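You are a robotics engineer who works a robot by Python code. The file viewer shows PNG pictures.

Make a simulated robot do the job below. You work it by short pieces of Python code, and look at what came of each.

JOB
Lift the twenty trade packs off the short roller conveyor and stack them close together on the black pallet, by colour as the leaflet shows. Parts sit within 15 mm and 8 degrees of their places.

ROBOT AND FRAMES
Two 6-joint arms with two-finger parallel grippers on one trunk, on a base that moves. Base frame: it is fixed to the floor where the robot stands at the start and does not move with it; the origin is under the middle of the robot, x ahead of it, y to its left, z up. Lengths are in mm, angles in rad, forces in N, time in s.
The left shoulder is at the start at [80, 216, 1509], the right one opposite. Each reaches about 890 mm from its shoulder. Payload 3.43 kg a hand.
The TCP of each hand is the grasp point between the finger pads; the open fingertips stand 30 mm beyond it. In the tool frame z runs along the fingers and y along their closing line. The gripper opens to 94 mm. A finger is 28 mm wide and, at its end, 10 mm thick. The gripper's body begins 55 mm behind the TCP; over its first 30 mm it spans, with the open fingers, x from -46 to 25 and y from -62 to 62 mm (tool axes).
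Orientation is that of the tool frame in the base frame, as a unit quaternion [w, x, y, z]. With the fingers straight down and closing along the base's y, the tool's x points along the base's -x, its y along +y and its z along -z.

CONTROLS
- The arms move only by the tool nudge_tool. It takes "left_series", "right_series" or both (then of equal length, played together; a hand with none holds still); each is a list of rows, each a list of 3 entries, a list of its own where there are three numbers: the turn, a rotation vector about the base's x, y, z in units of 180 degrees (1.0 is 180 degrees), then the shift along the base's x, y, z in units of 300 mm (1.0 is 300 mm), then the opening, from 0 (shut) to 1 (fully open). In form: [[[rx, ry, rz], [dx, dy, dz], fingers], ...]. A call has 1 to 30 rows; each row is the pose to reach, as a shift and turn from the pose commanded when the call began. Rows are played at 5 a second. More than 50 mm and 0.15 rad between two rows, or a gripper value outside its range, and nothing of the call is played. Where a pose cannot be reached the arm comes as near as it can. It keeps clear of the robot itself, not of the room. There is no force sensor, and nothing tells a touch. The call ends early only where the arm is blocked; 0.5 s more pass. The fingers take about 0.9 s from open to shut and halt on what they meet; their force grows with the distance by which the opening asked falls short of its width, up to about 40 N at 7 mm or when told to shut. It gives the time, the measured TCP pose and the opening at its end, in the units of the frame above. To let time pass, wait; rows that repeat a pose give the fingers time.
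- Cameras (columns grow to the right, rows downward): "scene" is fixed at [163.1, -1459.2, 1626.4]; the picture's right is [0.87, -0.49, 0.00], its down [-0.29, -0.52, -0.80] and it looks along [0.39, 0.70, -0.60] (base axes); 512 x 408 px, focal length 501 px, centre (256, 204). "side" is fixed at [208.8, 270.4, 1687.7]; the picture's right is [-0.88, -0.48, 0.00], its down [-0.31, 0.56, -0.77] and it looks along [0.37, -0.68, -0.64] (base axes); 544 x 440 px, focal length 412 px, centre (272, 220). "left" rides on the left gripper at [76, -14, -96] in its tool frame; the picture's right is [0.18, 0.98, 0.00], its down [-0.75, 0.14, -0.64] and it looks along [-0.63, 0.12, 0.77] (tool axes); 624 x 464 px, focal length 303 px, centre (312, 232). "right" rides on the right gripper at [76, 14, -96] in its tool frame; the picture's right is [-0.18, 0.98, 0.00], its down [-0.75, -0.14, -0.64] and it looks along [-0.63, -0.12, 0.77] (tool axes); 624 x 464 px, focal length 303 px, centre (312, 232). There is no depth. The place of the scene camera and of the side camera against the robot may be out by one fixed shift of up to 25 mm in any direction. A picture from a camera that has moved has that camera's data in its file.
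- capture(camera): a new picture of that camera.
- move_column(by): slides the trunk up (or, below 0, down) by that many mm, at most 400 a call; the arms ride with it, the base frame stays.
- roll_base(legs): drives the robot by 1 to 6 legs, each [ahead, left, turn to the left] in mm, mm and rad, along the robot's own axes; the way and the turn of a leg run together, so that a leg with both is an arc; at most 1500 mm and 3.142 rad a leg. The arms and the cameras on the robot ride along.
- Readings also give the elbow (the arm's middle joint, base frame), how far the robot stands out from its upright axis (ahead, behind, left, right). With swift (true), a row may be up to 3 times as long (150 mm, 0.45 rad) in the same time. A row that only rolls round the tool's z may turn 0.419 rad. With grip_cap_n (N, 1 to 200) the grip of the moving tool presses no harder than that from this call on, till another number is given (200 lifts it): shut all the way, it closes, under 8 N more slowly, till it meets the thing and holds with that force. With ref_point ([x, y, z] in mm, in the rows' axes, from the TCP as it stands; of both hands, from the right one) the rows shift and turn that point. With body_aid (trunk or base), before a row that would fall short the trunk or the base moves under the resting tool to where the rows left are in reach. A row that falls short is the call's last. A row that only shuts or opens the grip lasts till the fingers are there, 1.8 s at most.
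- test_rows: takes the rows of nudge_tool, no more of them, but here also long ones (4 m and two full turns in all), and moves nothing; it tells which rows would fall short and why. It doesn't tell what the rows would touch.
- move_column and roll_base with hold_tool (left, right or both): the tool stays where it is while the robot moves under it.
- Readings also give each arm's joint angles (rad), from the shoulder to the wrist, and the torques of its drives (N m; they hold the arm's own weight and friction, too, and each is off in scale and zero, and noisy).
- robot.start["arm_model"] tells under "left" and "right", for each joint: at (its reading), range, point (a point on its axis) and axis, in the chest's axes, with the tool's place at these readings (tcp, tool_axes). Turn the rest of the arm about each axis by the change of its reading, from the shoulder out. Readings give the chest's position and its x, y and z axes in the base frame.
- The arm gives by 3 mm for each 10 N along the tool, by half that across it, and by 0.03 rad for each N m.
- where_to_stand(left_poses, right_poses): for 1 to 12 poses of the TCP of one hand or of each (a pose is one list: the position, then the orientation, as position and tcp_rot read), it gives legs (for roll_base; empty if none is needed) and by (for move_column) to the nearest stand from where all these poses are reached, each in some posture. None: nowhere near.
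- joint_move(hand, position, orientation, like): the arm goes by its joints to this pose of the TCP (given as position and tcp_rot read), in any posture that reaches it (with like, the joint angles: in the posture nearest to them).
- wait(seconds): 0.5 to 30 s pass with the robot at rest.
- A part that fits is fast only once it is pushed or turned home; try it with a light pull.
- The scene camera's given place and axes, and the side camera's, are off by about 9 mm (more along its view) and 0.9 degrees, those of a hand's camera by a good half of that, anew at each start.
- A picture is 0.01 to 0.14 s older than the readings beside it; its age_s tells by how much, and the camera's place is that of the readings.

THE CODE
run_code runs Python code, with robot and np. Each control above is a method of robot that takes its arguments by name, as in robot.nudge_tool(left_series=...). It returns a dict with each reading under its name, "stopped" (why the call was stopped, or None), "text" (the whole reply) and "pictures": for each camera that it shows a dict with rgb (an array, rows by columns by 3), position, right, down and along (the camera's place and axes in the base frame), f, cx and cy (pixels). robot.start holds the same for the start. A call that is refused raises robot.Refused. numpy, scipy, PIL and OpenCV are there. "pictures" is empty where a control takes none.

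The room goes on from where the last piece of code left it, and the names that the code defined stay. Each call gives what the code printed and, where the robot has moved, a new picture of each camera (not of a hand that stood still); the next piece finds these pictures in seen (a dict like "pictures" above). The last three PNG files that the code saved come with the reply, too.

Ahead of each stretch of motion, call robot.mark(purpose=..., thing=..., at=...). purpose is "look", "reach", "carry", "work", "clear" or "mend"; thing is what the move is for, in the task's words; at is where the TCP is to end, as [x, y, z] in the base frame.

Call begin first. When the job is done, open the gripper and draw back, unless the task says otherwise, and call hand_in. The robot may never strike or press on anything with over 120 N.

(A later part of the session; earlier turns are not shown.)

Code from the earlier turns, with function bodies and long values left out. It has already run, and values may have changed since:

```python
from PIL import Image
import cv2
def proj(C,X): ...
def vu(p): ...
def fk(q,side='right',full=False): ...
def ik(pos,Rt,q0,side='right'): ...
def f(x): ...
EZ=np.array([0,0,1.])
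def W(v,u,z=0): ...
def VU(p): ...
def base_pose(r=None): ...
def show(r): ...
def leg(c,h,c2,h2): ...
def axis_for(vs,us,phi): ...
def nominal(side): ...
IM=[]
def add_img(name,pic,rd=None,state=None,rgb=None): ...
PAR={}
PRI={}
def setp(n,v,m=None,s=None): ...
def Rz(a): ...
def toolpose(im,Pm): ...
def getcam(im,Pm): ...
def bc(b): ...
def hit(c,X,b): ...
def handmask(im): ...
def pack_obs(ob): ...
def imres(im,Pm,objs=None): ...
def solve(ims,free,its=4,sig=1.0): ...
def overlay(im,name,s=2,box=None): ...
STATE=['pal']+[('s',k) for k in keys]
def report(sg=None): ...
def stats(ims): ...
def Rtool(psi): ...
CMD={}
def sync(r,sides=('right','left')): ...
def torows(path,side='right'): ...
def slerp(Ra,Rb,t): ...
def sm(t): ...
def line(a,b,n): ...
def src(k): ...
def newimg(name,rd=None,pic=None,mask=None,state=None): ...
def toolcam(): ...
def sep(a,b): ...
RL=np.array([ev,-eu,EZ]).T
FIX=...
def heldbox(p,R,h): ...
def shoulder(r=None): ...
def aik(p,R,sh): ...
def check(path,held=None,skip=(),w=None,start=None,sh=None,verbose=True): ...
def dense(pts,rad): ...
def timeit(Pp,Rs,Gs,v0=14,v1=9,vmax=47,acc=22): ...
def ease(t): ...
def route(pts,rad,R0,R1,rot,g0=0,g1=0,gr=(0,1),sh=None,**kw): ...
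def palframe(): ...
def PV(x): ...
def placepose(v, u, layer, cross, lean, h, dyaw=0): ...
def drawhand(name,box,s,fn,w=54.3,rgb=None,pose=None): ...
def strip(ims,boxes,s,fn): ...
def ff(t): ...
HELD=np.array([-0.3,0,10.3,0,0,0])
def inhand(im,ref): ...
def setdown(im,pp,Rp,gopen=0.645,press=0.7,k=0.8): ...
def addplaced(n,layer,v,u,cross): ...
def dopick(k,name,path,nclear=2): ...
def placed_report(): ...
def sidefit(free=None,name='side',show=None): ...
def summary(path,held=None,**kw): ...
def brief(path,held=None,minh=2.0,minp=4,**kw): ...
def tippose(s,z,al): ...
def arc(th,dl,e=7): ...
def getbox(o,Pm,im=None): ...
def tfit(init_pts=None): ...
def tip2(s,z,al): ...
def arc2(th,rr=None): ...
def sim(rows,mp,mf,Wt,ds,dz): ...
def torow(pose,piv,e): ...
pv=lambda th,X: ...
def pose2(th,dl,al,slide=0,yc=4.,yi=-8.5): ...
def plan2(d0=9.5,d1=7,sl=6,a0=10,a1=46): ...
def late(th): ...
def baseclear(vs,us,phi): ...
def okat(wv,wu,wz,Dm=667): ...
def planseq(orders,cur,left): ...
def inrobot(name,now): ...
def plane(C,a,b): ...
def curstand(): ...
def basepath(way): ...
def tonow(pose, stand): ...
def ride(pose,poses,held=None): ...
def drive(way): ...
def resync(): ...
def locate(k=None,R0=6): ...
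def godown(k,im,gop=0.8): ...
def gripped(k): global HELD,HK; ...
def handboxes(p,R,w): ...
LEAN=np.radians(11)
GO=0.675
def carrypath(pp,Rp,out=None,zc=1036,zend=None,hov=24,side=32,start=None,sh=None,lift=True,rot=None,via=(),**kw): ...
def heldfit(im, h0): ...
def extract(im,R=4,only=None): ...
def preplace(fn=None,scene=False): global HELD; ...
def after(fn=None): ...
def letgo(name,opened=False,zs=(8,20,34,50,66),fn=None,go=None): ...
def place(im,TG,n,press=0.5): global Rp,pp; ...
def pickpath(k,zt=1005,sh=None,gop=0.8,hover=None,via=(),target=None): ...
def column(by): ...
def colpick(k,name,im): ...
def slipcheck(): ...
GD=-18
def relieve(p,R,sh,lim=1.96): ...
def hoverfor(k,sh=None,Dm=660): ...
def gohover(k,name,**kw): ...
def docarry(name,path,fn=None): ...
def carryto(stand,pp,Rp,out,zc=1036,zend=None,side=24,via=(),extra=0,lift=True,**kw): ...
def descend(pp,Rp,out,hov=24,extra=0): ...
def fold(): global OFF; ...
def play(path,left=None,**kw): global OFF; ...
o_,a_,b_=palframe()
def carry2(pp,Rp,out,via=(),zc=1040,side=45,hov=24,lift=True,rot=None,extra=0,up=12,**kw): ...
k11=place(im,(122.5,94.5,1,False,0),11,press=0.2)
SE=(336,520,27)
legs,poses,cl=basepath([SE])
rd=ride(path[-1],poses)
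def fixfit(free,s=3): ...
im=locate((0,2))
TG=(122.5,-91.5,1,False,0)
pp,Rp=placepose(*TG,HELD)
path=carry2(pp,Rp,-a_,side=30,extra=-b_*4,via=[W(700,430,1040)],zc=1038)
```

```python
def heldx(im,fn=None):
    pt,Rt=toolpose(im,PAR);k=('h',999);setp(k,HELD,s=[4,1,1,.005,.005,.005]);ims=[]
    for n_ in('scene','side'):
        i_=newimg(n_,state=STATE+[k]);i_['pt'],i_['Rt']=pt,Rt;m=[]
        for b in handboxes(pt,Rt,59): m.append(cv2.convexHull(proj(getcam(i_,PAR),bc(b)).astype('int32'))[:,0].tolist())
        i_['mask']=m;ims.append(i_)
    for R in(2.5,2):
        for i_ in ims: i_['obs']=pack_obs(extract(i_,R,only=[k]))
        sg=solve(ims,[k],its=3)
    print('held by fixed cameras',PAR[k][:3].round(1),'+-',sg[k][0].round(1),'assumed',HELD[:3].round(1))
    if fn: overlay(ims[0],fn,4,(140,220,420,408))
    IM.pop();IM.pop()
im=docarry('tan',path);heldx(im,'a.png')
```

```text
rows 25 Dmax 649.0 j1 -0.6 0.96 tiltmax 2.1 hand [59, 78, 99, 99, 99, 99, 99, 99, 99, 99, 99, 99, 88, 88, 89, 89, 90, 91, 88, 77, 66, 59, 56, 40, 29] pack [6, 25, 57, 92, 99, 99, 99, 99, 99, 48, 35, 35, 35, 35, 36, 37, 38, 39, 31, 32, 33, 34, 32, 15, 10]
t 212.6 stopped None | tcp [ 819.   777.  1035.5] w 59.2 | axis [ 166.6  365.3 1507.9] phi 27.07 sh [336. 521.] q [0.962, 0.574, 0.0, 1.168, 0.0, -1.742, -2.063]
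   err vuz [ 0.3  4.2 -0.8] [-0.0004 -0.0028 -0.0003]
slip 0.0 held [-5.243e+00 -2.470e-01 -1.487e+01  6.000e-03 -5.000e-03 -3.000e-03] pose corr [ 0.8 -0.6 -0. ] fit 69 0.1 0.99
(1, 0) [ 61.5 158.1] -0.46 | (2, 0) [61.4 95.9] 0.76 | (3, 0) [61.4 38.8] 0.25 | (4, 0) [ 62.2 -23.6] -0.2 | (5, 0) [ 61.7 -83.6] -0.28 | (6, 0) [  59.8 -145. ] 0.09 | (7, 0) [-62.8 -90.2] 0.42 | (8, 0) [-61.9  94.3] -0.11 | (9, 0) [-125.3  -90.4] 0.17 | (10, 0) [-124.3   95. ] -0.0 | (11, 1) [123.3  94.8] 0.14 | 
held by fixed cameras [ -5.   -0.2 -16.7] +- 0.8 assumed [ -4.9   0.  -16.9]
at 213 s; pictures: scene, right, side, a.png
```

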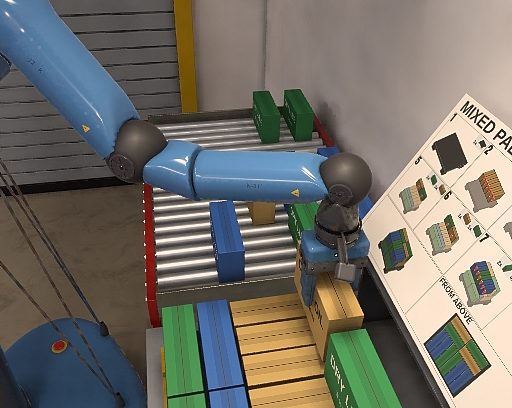

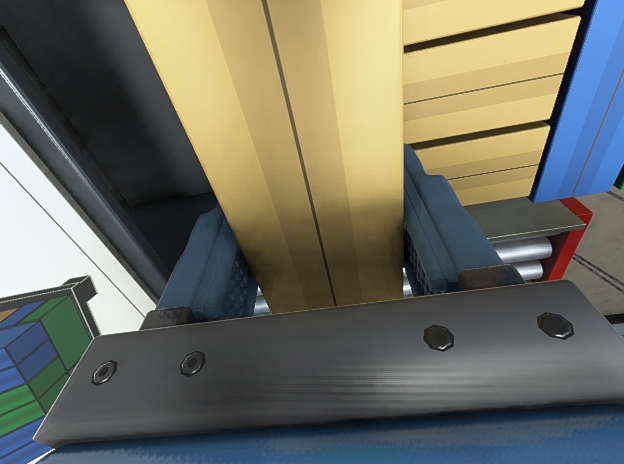

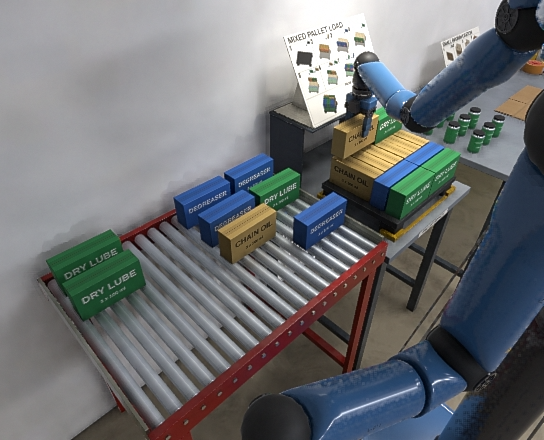

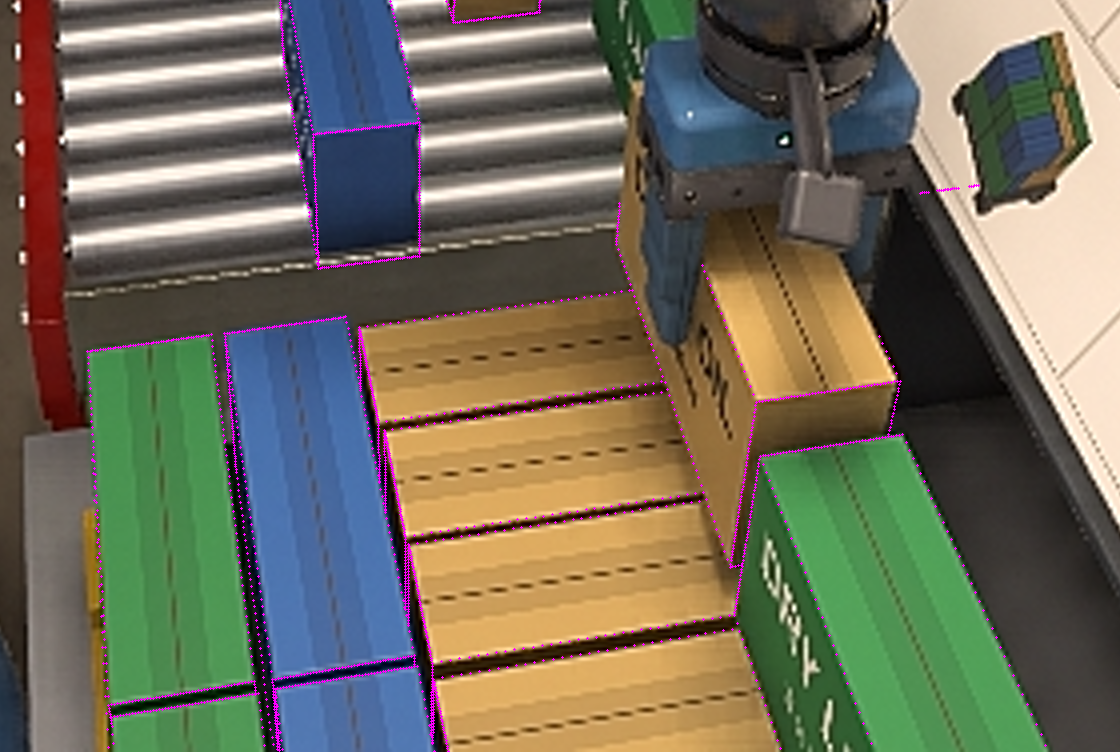

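```python
k12=place(im,(123,-90.5,1,False,0),12,press=0.2);letgo('tan',fn='a.png',go=0.72,zs=(12,32,52,68))
CMD['right'][0]=CMD['right'][0]+W(0,1.5,0)
path=pickpath((2,1),via=[W(790,560,1050)]);brief(path);r=dopick((2,1),'tan',path)
fixfit([k11,k12])
```

```text
0 [ 821.  778. 1012.] st 0 0.0 tilt 0.0 g 0.68 q6 1.66 D 622 j1 0.96 hand 22.0 leaflet pack 0.0 (p,4,0)

t 213.4 stopped None | tcp [ 820.8  780.  1014.1] w 59.2 | axis [ 165.2  364.7 1508. ] phi 27.07 sh [334. 520.] q [0.963, 0.585, 0.0, 1.082, 0.002, -1.667, -2.063]
   err vuz [-0.   4.2  1.2] [ 0.0017 -0.0025  0.0017]
t 215.3 stopped None | tcp [ 821.   778.5 1081.5] w 68.0 | axis [ 165.7  365.3 1506.7] phi 27.07 sh [335. 521.] q [0.963, 0.602, 0.0, 1.265, 0.002, -1.866, -2.063]
   err vuz [0.3 1.8 0.3] [ 0.0006 -0.0009  0.0017]
last fit 52 0.1 pose corr [ 0.4 -0.7  0.4]
(1, 0) [ 61.5 158.1] -0.46 | (2, 0) [61.4 95.9] 0.76 | (3, 0) [61.4 38.8] 0.25 | (4, 0) [ 62.2 -23.6] -0.2 | (5, 0) [ 61.7 -83.5] -0.25 | (6, 0) [  59.8 -145. ] 0.07 | (7, 0) [-62.8 -90.2] 0.41 | (8, 0) [-61.9  94.3] -0.11 | (9, 0) [-125.3  -90.4] 0.17 | (10, 0) [-124.3   95. ] -0.0 | (11, 1) [123.3  94.8] 0.14 | (12, 1) [123.2 -92.4] 0.02 | 
rows 16 Dmax 668.0 j1 -0.04 0.92 tiltmax 2.2 hand [23, 27, 24, 20, 44, 57, 76, 82, 75, 68, 59, 38, 9, 9, 9, 1]
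t 220.0 stopped None | tcp [801.1 260.8 901.8] w 59.2 | axis [ 165.8  365.1 1506.7] phi 27.07 sh [335. 521.] q [-0.035, 0.618, 0.0, 0.663, 0.005, -1.281, -1.08]
   err vuz [-1.   0.4 -0.8] [ 0.0023 -0.0033 -0.0022]
held [-2.4500e-01 -1.2500e-01 -1.6816e+01  8.0000e-03  2.0000e-03 -4.0000e-03] pose corr [ 0.9 -0.3 -0.1]
HELD [ 8.9000e-02  0.0000e+00 -1.8805e+01  0.0000e+00  0.0000e+00 -4.0000e-03] lateral -1.1
fixed cameras: [((11, 1), [123.3, 94.8]), ((12, 1), [123.7, -92.1])]
at 220 s; pictures: scene, right, side, a.png
```

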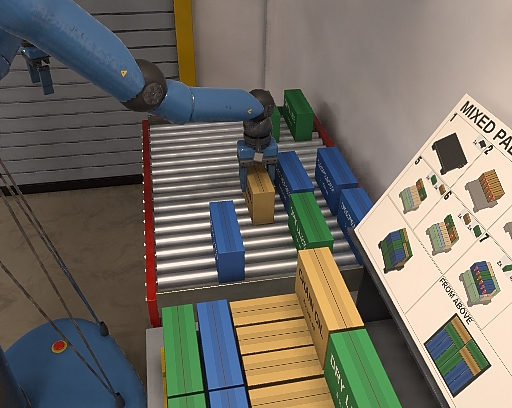

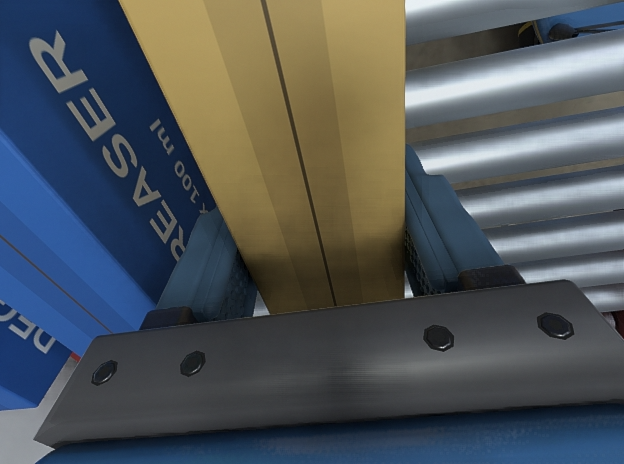

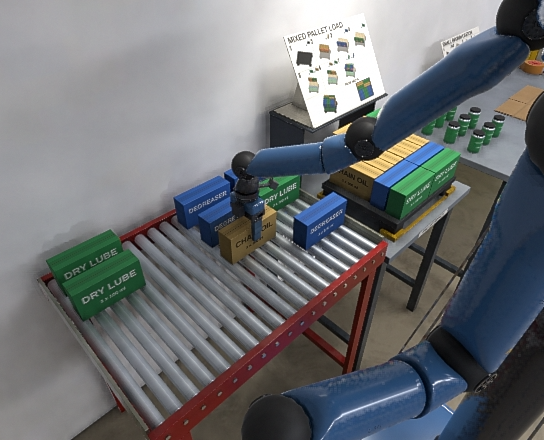

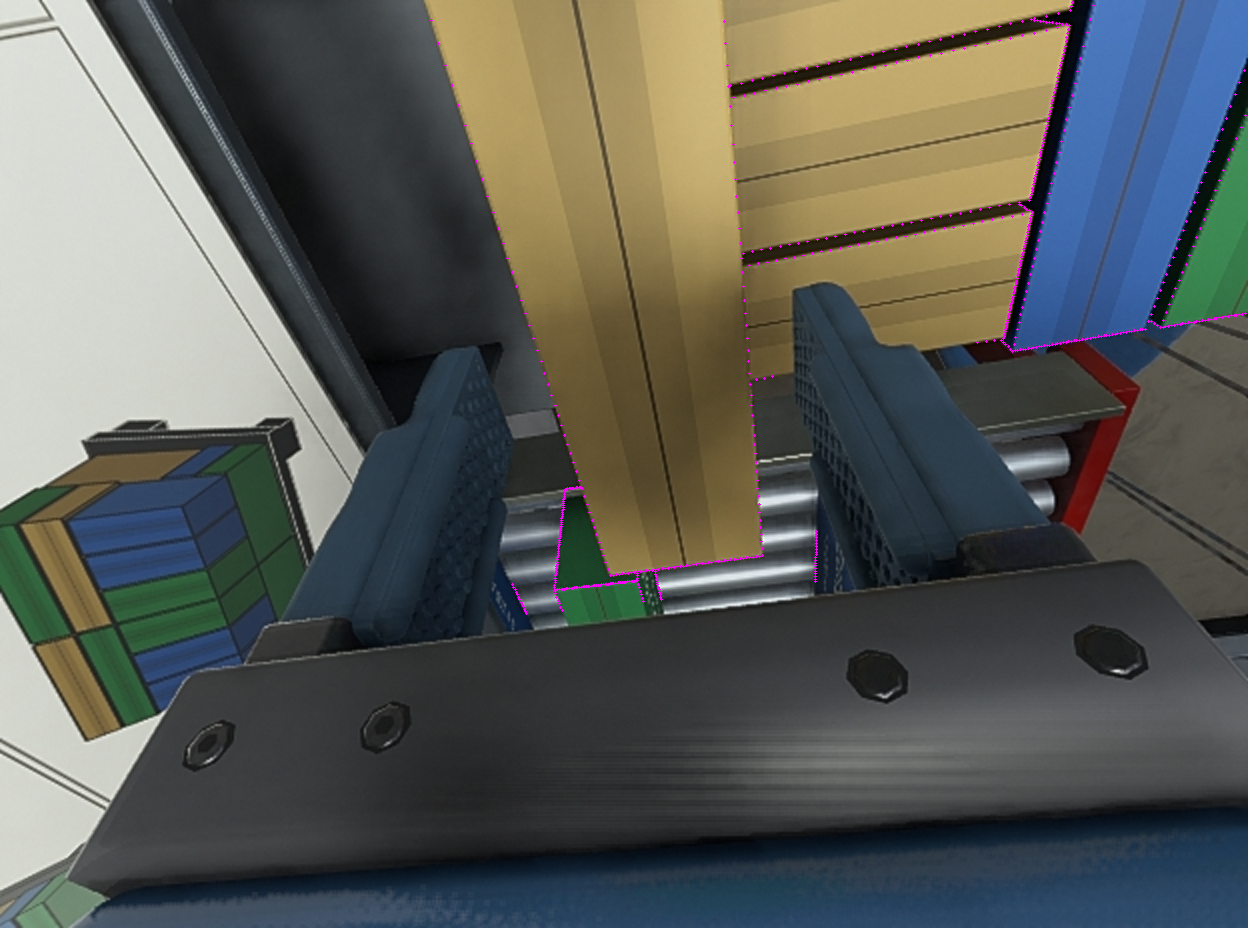

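```python
import inspect
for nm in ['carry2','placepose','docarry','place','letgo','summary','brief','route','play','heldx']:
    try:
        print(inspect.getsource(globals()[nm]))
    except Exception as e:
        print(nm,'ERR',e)
print(curstand())
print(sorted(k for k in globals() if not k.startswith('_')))
```

```text
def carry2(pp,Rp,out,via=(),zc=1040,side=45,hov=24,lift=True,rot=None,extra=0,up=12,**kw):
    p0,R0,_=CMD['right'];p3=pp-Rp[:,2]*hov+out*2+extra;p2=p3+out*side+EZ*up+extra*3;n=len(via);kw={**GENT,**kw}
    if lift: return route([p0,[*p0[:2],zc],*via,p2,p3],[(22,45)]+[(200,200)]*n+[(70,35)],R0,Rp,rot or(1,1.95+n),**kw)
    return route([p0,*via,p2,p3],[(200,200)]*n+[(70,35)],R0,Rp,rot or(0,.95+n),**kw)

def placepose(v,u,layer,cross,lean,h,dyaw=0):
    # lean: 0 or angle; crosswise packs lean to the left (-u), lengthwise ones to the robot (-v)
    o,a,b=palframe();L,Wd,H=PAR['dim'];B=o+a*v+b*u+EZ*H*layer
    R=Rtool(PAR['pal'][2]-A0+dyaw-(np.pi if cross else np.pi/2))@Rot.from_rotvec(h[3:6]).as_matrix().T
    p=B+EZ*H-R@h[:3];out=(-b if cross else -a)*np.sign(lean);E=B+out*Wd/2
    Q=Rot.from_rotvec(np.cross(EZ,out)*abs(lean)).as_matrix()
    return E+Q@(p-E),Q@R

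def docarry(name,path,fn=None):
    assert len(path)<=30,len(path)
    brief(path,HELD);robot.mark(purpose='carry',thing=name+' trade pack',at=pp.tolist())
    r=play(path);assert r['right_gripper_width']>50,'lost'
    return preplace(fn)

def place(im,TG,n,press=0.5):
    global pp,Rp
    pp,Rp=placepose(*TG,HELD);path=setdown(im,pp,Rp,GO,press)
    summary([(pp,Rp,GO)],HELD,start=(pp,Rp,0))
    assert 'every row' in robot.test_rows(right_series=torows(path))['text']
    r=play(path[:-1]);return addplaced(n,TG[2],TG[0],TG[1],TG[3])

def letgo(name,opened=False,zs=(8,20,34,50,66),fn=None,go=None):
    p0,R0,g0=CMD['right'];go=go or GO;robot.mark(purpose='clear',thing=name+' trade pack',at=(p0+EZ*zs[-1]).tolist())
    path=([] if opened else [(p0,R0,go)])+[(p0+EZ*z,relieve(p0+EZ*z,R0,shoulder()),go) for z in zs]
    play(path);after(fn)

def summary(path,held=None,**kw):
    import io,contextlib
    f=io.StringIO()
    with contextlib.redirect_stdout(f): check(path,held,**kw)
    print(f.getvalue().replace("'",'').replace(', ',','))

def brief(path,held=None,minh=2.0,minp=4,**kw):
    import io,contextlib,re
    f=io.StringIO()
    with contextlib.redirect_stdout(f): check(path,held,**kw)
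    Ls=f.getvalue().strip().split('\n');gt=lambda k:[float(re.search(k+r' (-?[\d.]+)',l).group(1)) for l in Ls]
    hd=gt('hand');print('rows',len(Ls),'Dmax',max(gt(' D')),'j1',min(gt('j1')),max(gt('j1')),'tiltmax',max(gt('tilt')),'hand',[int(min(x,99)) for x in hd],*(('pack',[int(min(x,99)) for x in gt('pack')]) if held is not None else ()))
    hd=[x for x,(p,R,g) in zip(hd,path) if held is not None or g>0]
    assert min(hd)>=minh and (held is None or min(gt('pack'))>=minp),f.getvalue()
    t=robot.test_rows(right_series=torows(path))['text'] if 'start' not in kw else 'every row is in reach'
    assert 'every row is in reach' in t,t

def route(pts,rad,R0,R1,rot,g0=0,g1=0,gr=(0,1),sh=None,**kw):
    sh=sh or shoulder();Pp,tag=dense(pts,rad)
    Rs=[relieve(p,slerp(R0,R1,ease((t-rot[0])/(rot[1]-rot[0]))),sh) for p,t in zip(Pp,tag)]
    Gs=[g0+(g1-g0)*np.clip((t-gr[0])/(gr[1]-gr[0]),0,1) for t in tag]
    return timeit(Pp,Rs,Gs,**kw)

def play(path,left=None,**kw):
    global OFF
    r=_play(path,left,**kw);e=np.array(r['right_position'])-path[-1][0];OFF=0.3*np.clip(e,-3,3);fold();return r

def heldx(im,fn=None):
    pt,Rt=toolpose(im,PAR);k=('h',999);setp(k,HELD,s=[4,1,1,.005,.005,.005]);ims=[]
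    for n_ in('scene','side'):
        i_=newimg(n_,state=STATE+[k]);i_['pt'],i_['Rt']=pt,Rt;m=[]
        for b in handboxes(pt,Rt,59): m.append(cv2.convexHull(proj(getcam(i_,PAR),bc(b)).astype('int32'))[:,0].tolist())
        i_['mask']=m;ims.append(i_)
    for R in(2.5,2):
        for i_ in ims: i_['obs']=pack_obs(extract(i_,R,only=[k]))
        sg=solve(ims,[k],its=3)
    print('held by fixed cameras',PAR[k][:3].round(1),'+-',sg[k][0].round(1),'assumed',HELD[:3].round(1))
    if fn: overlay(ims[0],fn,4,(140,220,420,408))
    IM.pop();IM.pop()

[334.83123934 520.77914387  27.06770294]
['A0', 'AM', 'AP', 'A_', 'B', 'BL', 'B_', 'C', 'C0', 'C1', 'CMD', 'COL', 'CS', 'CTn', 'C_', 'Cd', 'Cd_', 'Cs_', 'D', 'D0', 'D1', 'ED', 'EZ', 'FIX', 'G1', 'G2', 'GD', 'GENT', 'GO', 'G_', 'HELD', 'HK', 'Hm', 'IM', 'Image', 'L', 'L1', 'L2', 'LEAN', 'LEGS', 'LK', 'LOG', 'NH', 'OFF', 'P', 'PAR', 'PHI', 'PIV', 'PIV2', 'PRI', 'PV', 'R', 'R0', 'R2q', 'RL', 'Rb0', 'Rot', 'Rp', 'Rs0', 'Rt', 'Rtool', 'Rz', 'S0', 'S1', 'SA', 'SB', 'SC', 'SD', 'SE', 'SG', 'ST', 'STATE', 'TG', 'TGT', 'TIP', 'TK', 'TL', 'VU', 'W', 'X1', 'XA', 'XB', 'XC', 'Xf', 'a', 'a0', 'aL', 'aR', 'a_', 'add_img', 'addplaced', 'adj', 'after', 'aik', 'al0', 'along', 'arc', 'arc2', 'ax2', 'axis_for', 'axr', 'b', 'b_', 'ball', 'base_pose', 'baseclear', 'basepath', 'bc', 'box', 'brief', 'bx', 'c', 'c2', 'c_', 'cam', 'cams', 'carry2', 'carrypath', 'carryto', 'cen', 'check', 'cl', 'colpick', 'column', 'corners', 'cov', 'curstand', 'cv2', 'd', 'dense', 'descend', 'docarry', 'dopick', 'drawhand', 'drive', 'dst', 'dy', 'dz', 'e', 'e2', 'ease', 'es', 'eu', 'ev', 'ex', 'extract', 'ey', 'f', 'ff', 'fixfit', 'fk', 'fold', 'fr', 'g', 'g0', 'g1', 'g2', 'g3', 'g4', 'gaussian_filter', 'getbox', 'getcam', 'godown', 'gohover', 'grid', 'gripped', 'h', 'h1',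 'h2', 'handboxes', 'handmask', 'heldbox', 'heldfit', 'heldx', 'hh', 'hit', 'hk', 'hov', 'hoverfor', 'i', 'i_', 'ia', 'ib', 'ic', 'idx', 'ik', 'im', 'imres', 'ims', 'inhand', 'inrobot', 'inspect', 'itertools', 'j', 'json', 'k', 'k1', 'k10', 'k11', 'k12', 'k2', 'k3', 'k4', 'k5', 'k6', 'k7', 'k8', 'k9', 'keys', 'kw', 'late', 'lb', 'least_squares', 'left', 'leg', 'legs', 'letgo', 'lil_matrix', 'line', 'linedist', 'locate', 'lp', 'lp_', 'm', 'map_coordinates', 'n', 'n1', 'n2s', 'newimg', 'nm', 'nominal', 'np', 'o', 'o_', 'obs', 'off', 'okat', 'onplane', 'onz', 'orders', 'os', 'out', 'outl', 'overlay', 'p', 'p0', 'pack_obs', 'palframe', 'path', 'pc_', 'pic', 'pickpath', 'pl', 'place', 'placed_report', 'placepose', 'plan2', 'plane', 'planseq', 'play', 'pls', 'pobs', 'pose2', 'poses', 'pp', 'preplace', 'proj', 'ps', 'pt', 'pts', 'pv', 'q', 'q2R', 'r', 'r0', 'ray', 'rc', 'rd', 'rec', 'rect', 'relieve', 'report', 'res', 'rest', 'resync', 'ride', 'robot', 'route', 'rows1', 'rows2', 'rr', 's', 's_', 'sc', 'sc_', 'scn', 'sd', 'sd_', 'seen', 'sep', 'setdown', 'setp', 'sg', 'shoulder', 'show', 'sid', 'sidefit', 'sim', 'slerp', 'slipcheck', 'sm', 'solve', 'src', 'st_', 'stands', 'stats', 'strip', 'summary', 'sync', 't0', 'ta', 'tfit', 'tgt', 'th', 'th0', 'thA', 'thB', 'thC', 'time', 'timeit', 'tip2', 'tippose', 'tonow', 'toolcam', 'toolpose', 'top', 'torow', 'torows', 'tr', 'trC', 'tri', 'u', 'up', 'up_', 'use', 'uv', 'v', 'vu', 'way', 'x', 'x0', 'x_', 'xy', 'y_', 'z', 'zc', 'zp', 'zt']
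at 220 s; pictures: none, as the robot has not moved
```

```python
for c_n in ['scene','side','right']:
    r_=robot.capture(camera=c_n)
    a_img=r_['pictures'][c_n]['rgb']
    Image.fromarray(a_img).resize((a_img.shape[1]*2,a_img.shape[0]*2),Image.LANCZOS).save(c_n+'_now.png')
print(r_['text'])
```

```text
taken
at 220 s; pictures: scene_now.png, side_now.png, right_now.png
```

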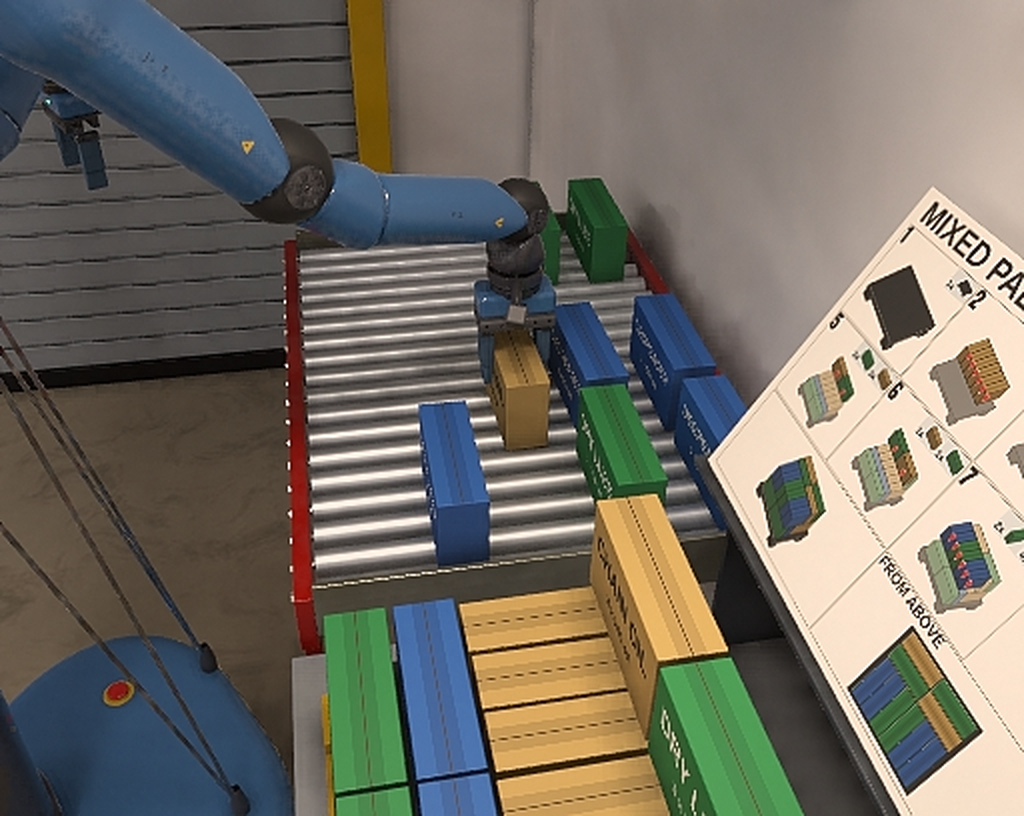

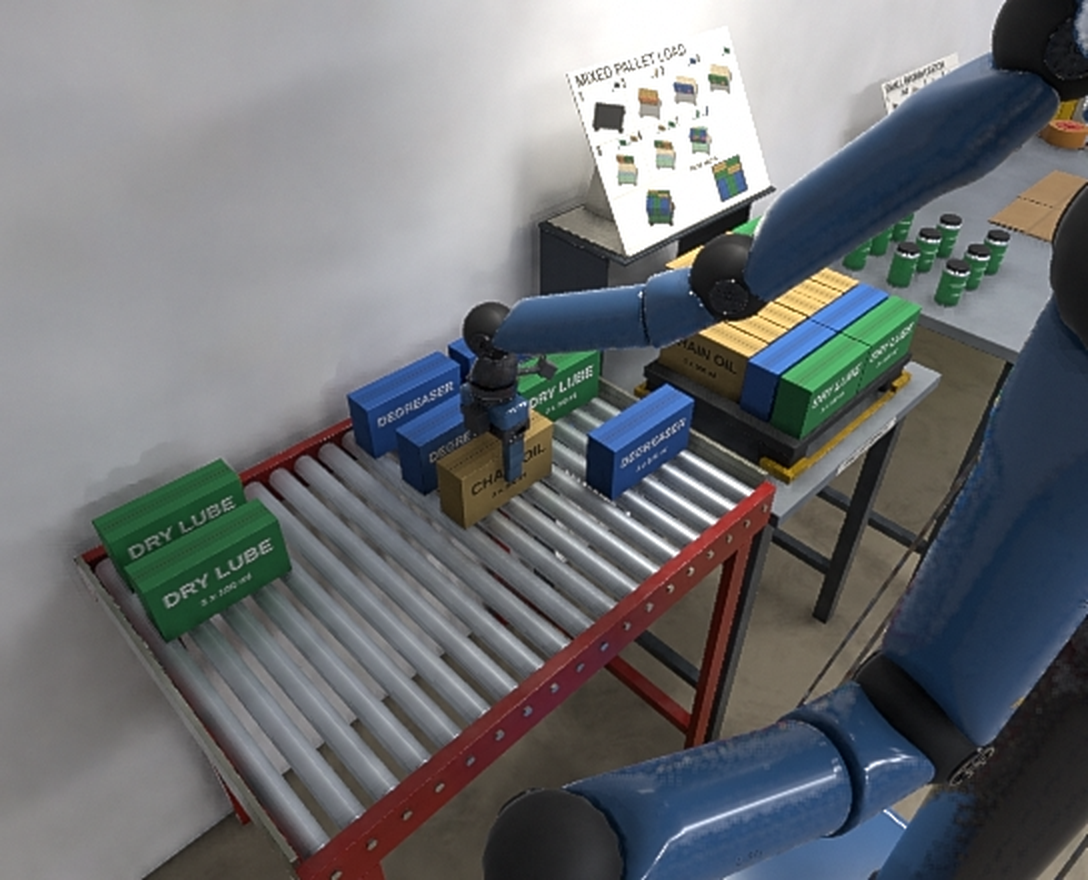

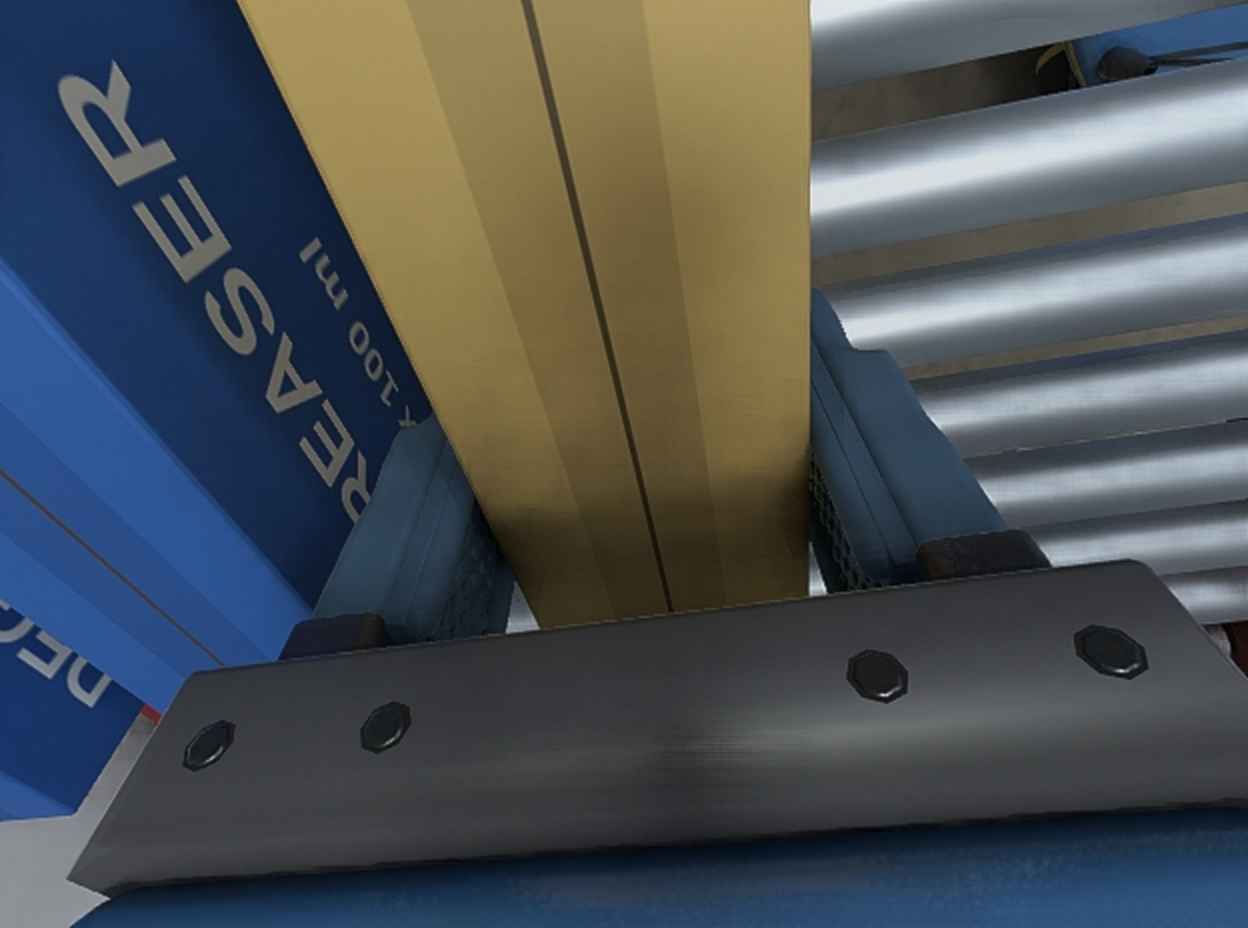

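```python
TG=(61,94.5,1,False,LEAN)
pp,Rp=placepose(*TG,HELD)
print(VU(CMD['right'][0]).round(1),VU(pp).round(1))
path=carry2(pp,Rp,-a_,via=[W(715,600,1050)],zc=1040,side=45)
summary(path,HELD)
```

```text
[801.8 260.5 902.4] [ 744.1  958.1 1014.2]
0 [802. 260. 915.] st 13 0.0 tilt 0.0 g 0.0 q6 1.34 D 660 j1 -0.04 hand 24.0 (s,(3,1)) pack 8.1 conv
1 [802. 260. 941.] st 26 0.0 tilt 0.0 g 0.0 q6 1.45 D 645 j1 -0.04 hand 24.0 (s,(3,1)) pack 27.2 conv
2 [802. 260. 978.] st 38 0.0 tilt 0.0 g 0.0 q6 1.59 D 625 j1 -0.04 hand 29.0 (s,(3,1)) pack 31.2 (s,(3,0))
3 [ 802.  260. 1011.] st 32 0.0 tilt 0.0 g 0.0 q6 1.70 D 609 j1 -0.04 hand 43.9 (s,(3,1)) pack 31.2 (s,(3,0))
4 [ 801.  265. 1030.] st 20 0.0 tilt 0.0 g 0.0 q6 1.76 D 597 j1 -0.03 hand 69.8 (s,(3,1)) pack 31.8 (s,(3,0))
5 [ 795.  288. 1040.] st 26 0.01 tilt 0.3 g 0.0 q6 1.82 D 577 j1 0.00 hand 84.6 (s,(3,1)) pack 35.0 (s,(3,0))
6 [ 785.  325. 1042.] st 38 0.01 tilt 0.8 g 0.0 q6 1.86 D 553 j1 0.06 hand 91.1 (s,(3,1)) pack 40.4 (s,(1,0))
7 [ 775.  365. 1043.] st 41 0.01 tilt 1.4 g 0.0 q6 1.89 D 530 j1 0.13 hand 172.5 stop pack 40.9 (s,(1,0))
8 [ 765.  404. 1044.] st 41 0.01 tilt 2.0 g 0.0 q6 1.91 D 509 j1 0.20 hand 91.9 (s,(1,0)) pack 41.8 (s,(1,0))
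9 [ 755.  444. 1045.] st 41 0.01 tilt 2.7 g 0.0 q6 1.93 D 491 j1 0.29 hand 92.6 (s,(1,0)) pack 42.6 (s,(1,0))
10 [ 746.  483. 1046.] st 41 0.01 tilt 3.4 g 0.0 q6 1.93 D 476 j1 0.38 hand 93.2 (s,(1,0)) pack 43.3 (s,(1,0))
11 [ 738.  523. 1047.] st 41 0.01 tilt 4.2 g 0.0 q6 1.93 D 465 j1 0.48 hand 93.6 (s,(1,0)) pack 44.0 (s,(1,0))
12 [ 731.  563. 1048.] st 41 0.01 tilt 4.9 g 0.0 q6 1.92 D 458 j1 0.58 hand 94.0 (s,(1,0)) pack 28.9 (p,12,1)
13 [ 724.  603. 1049.] st 41 0.01 tilt 5.7 g 0.0 q6 1.92 D 456 j1 0.69 hand 117.3 shelf pack 29.7 (p,12,1)
14 [ 718.  644. 1049.] st 41 0.01 tilt 6.4 g 0.0 q6 1.90 D 458 j1 0.80 hand 31.0 (p,12,1) pack 35.2 (p,12,1)
15 [ 713.  684. 1049.] st 41 0.01 tilt 7.2 g 0.0 q6 1.89 D 464 j1 0.91 hand 33.7 (p,12,1) pack 36.2 (p,6,0)
16 [ 709.  725. 1050.] st 41 0.01 tilt 7.9 g 0.0 q6 1.88 D 475 j1 1.01 hand 38.7 (p,12,1) pack 36.2 (p,6,0)
17 [ 705.  765. 1050.] st 41 0.01 tilt 8.6 g 0.0 q6 1.86 D 490 j1 1.10 hand 42.9 (p,12,1) pack 36.2 (p,5,0)
18 [ 702.  806. 1050.] st 41 0.01 tilt 9.2 g 0.0 q6 1.83 D 508 j1 1.18 hand 46.3 (p,12,1) pack 36.0 (p,6,0)
19 [ 700.  846. 1050.] st 41 0.01 tilt 9.8 g 0.0 q6 1.80 D 529 j1 1.25 hand 48.8 (p,11,1) pack 35.9 (p,8,0)
20 [ 697.  887. 1050.] st 41 0.01 tilt 10.4 g 0.0 q6 1.76 D 552 j1 1.32 hand 51.3 (p,11,1) pack 35.7 (p,1,0)
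21 [ 697.  926. 1049.] st 39 0.01 tilt 11.0 g 0.0 q6 1.71 D 579 j1 1.37 hand 52.2 (p,11,1) pack 34.8 (p,1,0)
22 [ 707.  952. 1046.] st 28 0.0 tilt 11.0 g 0.0 q6 1.65 D 604 j1 1.39 hand 43.2 (p,11,1) pack 31.9 (p,1,0)
23 [ 724.  958. 1041.] st 19 0.0 tilt 11.0 g 0.0 q6 1.59 D 620 j1 1.37 hand 25.5 (p,11,1) pack 27.0 (p,11,1)
24 [ 738.  958. 1038.] st 14 0.0 tilt 11.0 g 0.0 q6 1.56 D 629 j1 1.35 hand 12.3 (p,11,1) pack 13.8 (p,11,1)
at 220 s; pictures: none, as the robot has not moved
```

```python
summary([(pp,Rp,GO)],HELD,start=(pp,Rp,0))
im=docarry('tan',path,'a.png');heldx(im)
```

```text
0 [ 744.  958. 1014.] st 0 0.0 tilt 11.0 g 0.68 q6 1.47 D 643 j1 1.34 hand 3.4 (p,11,1) pack 0.0 (p,1,0)

rows 25 Dmax 660.0 j1 -0.04 1.39 tiltmax 11.0 hand [24, 24, 29, 43, 69, 84, 91, 99, 91, 92, 93, 93, 94, 99, 31, 33, 38, 42, 46, 48, 51, 52, 43, 25, 12] pack [8, 27, 31, 31, 31, 35, 40, 40, 41, 42, 43, 44, 28, 29, 35, 36, 36, 36, 36, 35, 35, 34, 31, 27, 13]
t 225.5 stopped None | tcp [ 736.   958.5 1037.9] w 59.2 | axis [ 165.5  364.4 1507. ] phi 27.07 sh [334. 520.] q [1.353, 0.653, 0.0, 1.026, 0.147, -1.559, -2.442]
   err vuz [-1.5  0.3  0.1] [ 0.0013 -0.0045 -0.0008]
slip 0.2 held [-2.4500e-01 -1.3900e-01 -1.6637e+01  9.0000e-03 -0.0000e+00 -6.0000e-03] pose corr [ 1.3 -0.2 -0.7] fit 95 0.15 0.98
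(1, 0) [ 61.5 158.1] -0.46 | (2, 0) [61.4 95.9] 0.77 | (3, 0) [61.4 38.8] 0.25 | (4, 0) [ 62.2 -23.6] -0.2 | (5, 0) [ 61.7 -83.5] -0.25 | (6, 0) [  59.8 -145. ] 0.07 | (7, 0) [-62.8 -90.2] 0.41 | (8, 0) [-62.1  94.3] -0.15 | (9, 0) [-125.3  -90.4] 0.1 | (10, 0) [-124.5   95. ] 0.05 | (11, 1) [123.4  94.8] 0.22 | (12, 1) [123.7 -92.1] -0.03 | 
held by fixed cameras [  1.   -0.2 -18.8] +- 2.3 assumed [  0.1   0.  -18.6]
at 225 s; pictures: scene, right, side, a.png
```

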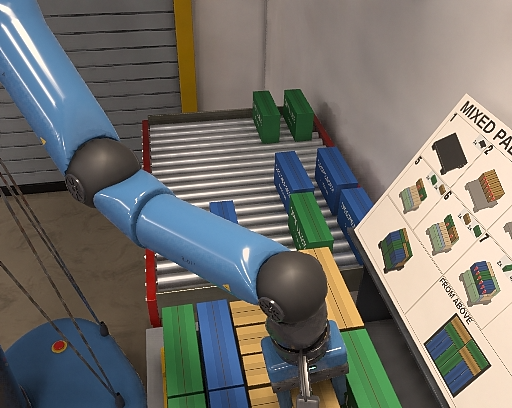

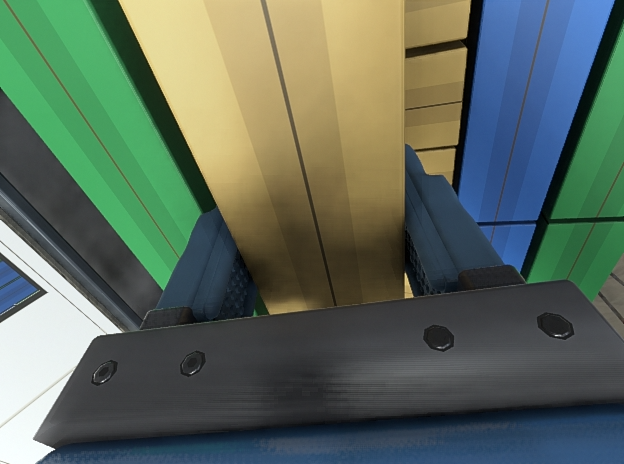

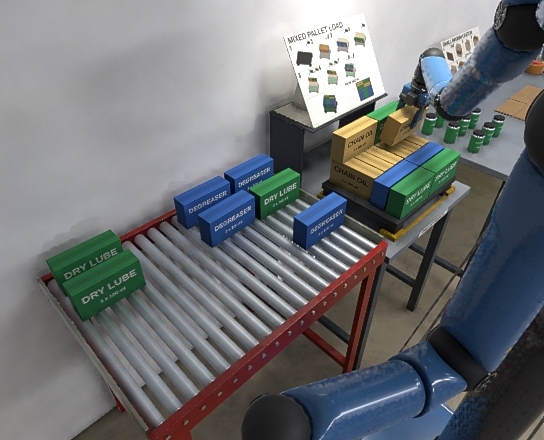

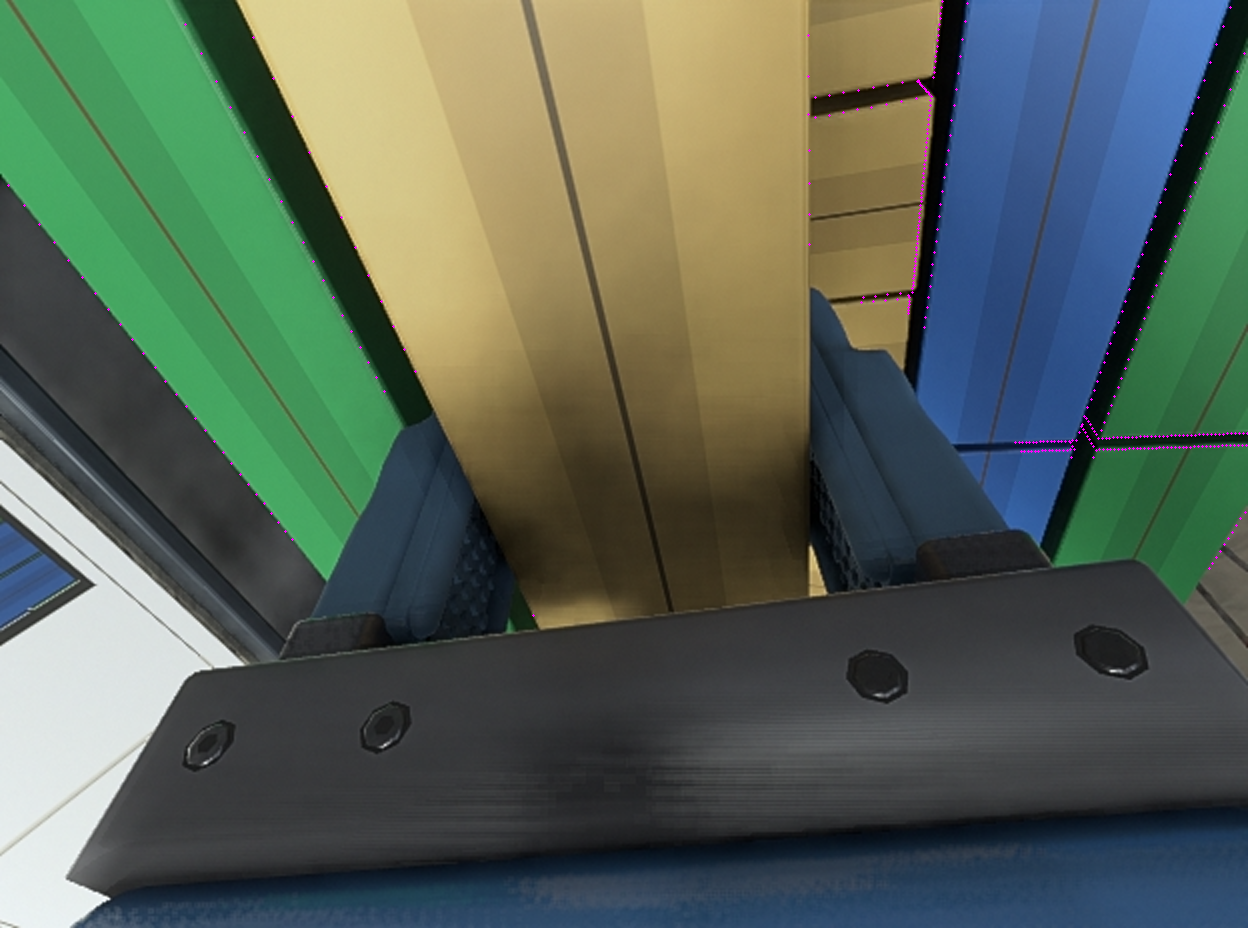

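```python
TG=(60.5,94,1,False,LEAN)
k13=place(im,TG,13,press=0.2)
letgo('tan',fn='a.png')
```

```text
0 [ 744.  958. 1014.] st 0 0.0 tilt 11.0 g 0.68 q6 1.47 D 643 j1 1.34 hand 4.0 (p,11,1) pack 0.0 (p,1,0)

t 226.4 stopped None | tcp [ 744.2  958.2 1015.5] w 59.2 | axis [ 165.5  364.9 1507.7] phi 27.07 sh [335. 521.] q [1.344, 0.67, 0.0, 0.923, 0.154, -1.47, -2.447]
   err vuz [0.6 0.7 0.9] [ 0.0033  0.0018 -0.0017]
t 228.8 stopped None | tcp [ 742.9  956.4 1083.7] w 62.7 | axis [ 165.5  364.  1507.2] phi 27.07 sh [335. 520.] q [1.342, 0.67, 0.0, 1.133, 0.152, -1.677, -2.414]
   err vuz [-0.9 -1.3  2.8] [ 0.0033  0.0018 -0.0017]
last fit 35 0.3 pose corr [-0.4 -0.4 -1.3]
(1, 0) [ 61.5 158.1] -0.46 | (2, 0) [61.4 95.8] 0.75 | (3, 0) [61.4 38.8] 0.25 | (4, 0) [ 62.2 -23.6] -0.2 | (5, 0) [ 61.7 -83.4] -0.24 | (6, 0) [  59.8 -144.8] 0.07 | (7, 0) [-62.8 -90.2] 0.41 | (8, 0) [-62.3  94.3] -0.15 | (9, 0) [-125.2  -90.4] 0.07 | (10, 0) [-124.7   95. ] 0.08 | (11, 1) [124.4  94.8] 0.15 | (12, 1) [123.1 -92.1] -0.18 | (13, 1) [60.6 94.2] -1.55 |
at 229 s; pictures: scene, right, side, a.png
```

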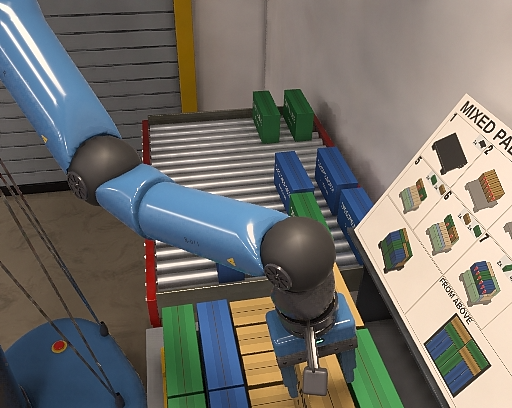

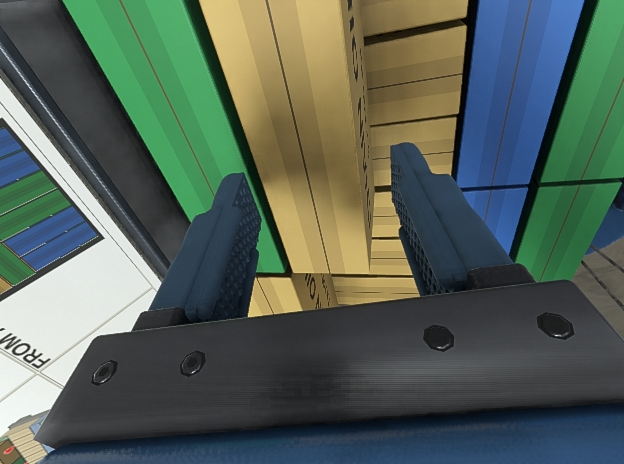

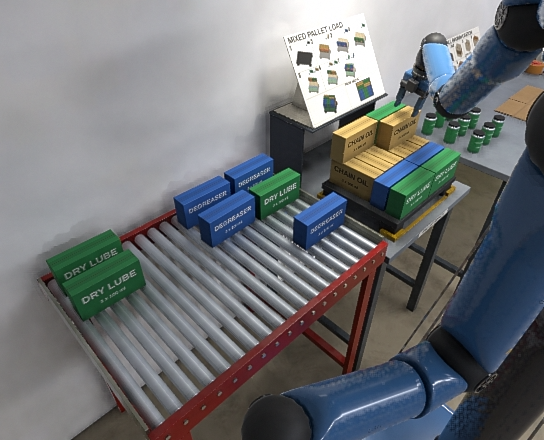

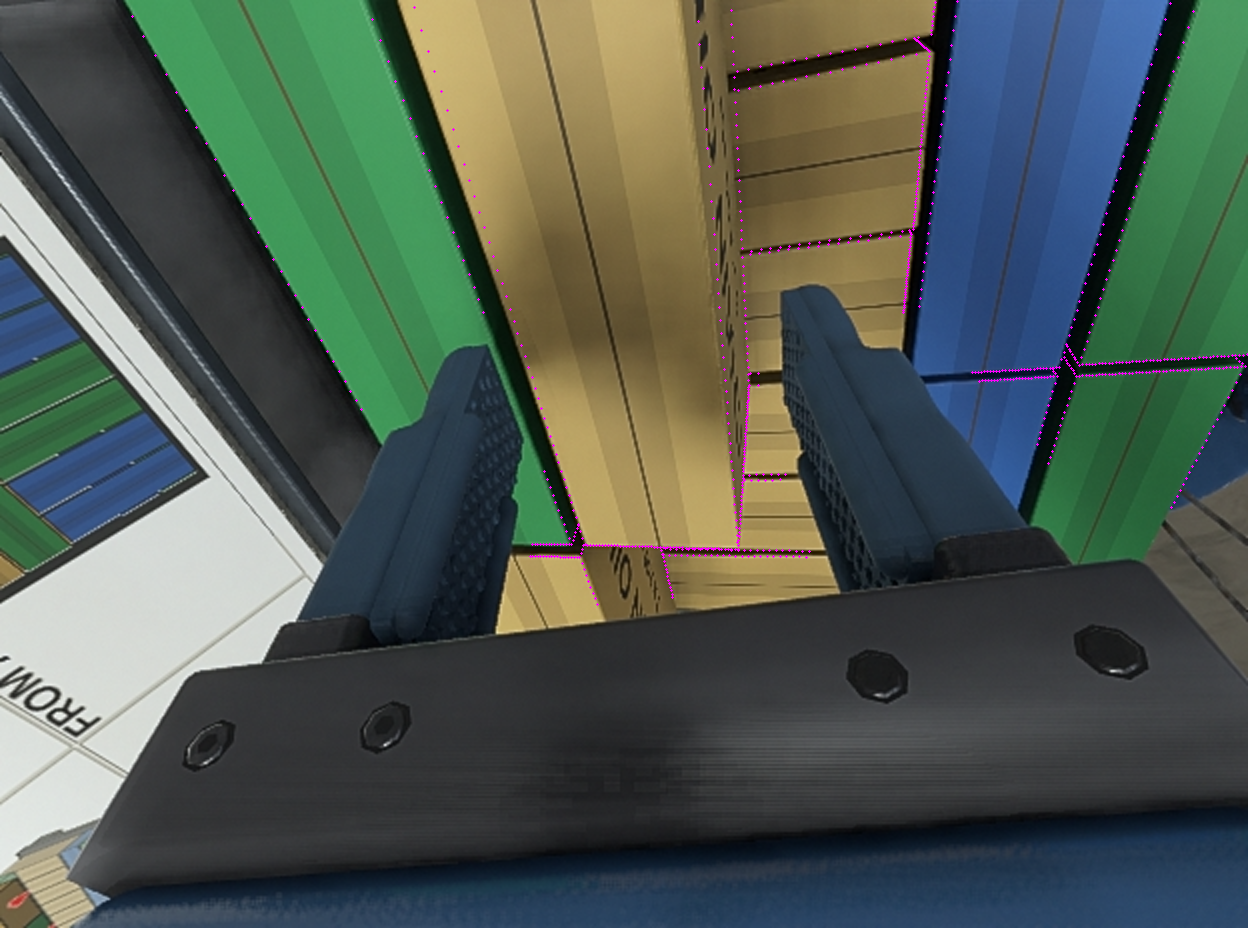

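```python
im=IM[-1];print(im.get('cam',None), im['id'])
PAR[k13][2]=PAR['pal'][2];o_,a_,b_=palframe();PAR[k13][:2]=(o_+a_*63+b_*94)[:2]
pl=[o for o in STATE if o[0]=='p' and o!='pal']
PRI[k13]=(PAR[k13].copy(),np.array([3,3,.02]))
for R_ in (5,3,2):
    im['obs']=pack_obs(extract(im,R_));solve([im],[('i',im['id'])]+pl,its=3)
v=imres(im,PAR).get(k13);print(len(v),np.median(np.abs(v)));placed_report();overlay(im,'a.png')
k=(3,0);print(VU(src(k)[0]).round(1),hoverfor(k))
path=pickpath(k,hover=hoverfor(k),via=[W(760,680,1100)]);summary(path)
```

```text
None 74
49 0.1243277305363165
(1, 0) [ 61.5 158.1] -0.46 | (2, 0) [61.4 95.8] 0.75 | (3, 0) [61.4 38.7] 0.25 | (4, 0) [ 62.2 -23.6] -0.2 | (5, 0) [ 61.7 -83.4] -0.24 | (6, 0) [  59.8 -144.8] 0.07 | (7, 0) [-62.8 -90.2] 0.41 | (8, 0) [-62.3  94.3] -0.15 | (9, 0) [-125.2  -90.4] 0.07 | (10, 0) [-124.7   95. ] 0.08 | (11, 1) [124.4  94.8] 0.15 | (12, 1) [123.1 -92.1] -0.18 | (13, 1) [62.2 94.3] -0.34 | 
[889.3 455.6 920.6] 130
0 [ 745.  934. 1085.] st 24 0.0 tilt 11.0 g 0.68 q6 1.72 D 599 j1 1.31 hand 21.0 (p,13,1)
1 [ 747.  891. 1090.] st 43 0.03 tilt 9.4 g 0.7 q6 1.80 D 573 j1 1.25 hand 25.2 (p,13,1)
2 [ 750.  845. 1094.] st 47 0.03 tilt 7.8 g 0.74 q6 1.88 D 548 j1 1.17 hand 30.7 (p,13,1)
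3 [ 753.  798. 1096.] st 47 0.02 tilt 6.6 g 0.77 q6 1.94 D 526 j1 1.09 hand 33.4 (p,13,1)
4 [ 759.  752. 1096.] st 47 0.01 tilt 6.3 g 0.79 q6 1.96 D 508 j1 0.99 hand 40.6 (p,12,1)
5 [ 769.  706. 1092.] st 47 0.01 tilt 6.4 g 0.8 q6 1.96 D 498 j1 0.89 hand 37.3 (p,12,1)
6 [ 783.  662. 1087.] st 47 0.02 tilt 5.4 g 0.8 q6 1.96 D 501 j1 0.79 hand 31.2 (p,12,1)
7 [ 800.  619. 1079.] st 47 0.04 tilt 3.0 g 0.8 q6 1.96 D 516 j1 0.69 hand 29.8 (p,12,1)
8 [ 820.  578. 1069.] st 47 0.02 tilt 1.7 g 0.8 q6 1.93 D 536 j1 0.59 hand 33.7 leaflet
9 [ 842.  539. 1058.] st 47 0.01 tilt 1.0 g 0.8 q6 1.87 D 560 j1 0.51 hand 45.6 leaflet
10 [ 864.  499. 1046.] st 47 0.01 tilt 0.5 g 0.8 q6 1.80 D 587 j1 0.43 hand 52.1 leaflet
11 [ 882.  469. 1037.] st 36 0.01 tilt 0.1 g 0.8 q6 1.74 D 610 j1 0.38 hand 50.6 leaflet
12 [ 889.  456. 1033.] st 16 0.0 tilt 0.0 g 0.8 q6 1.70 D 620 j1 0.36 hand 65.3 shelf
at 229 s; pictures: a.png
```

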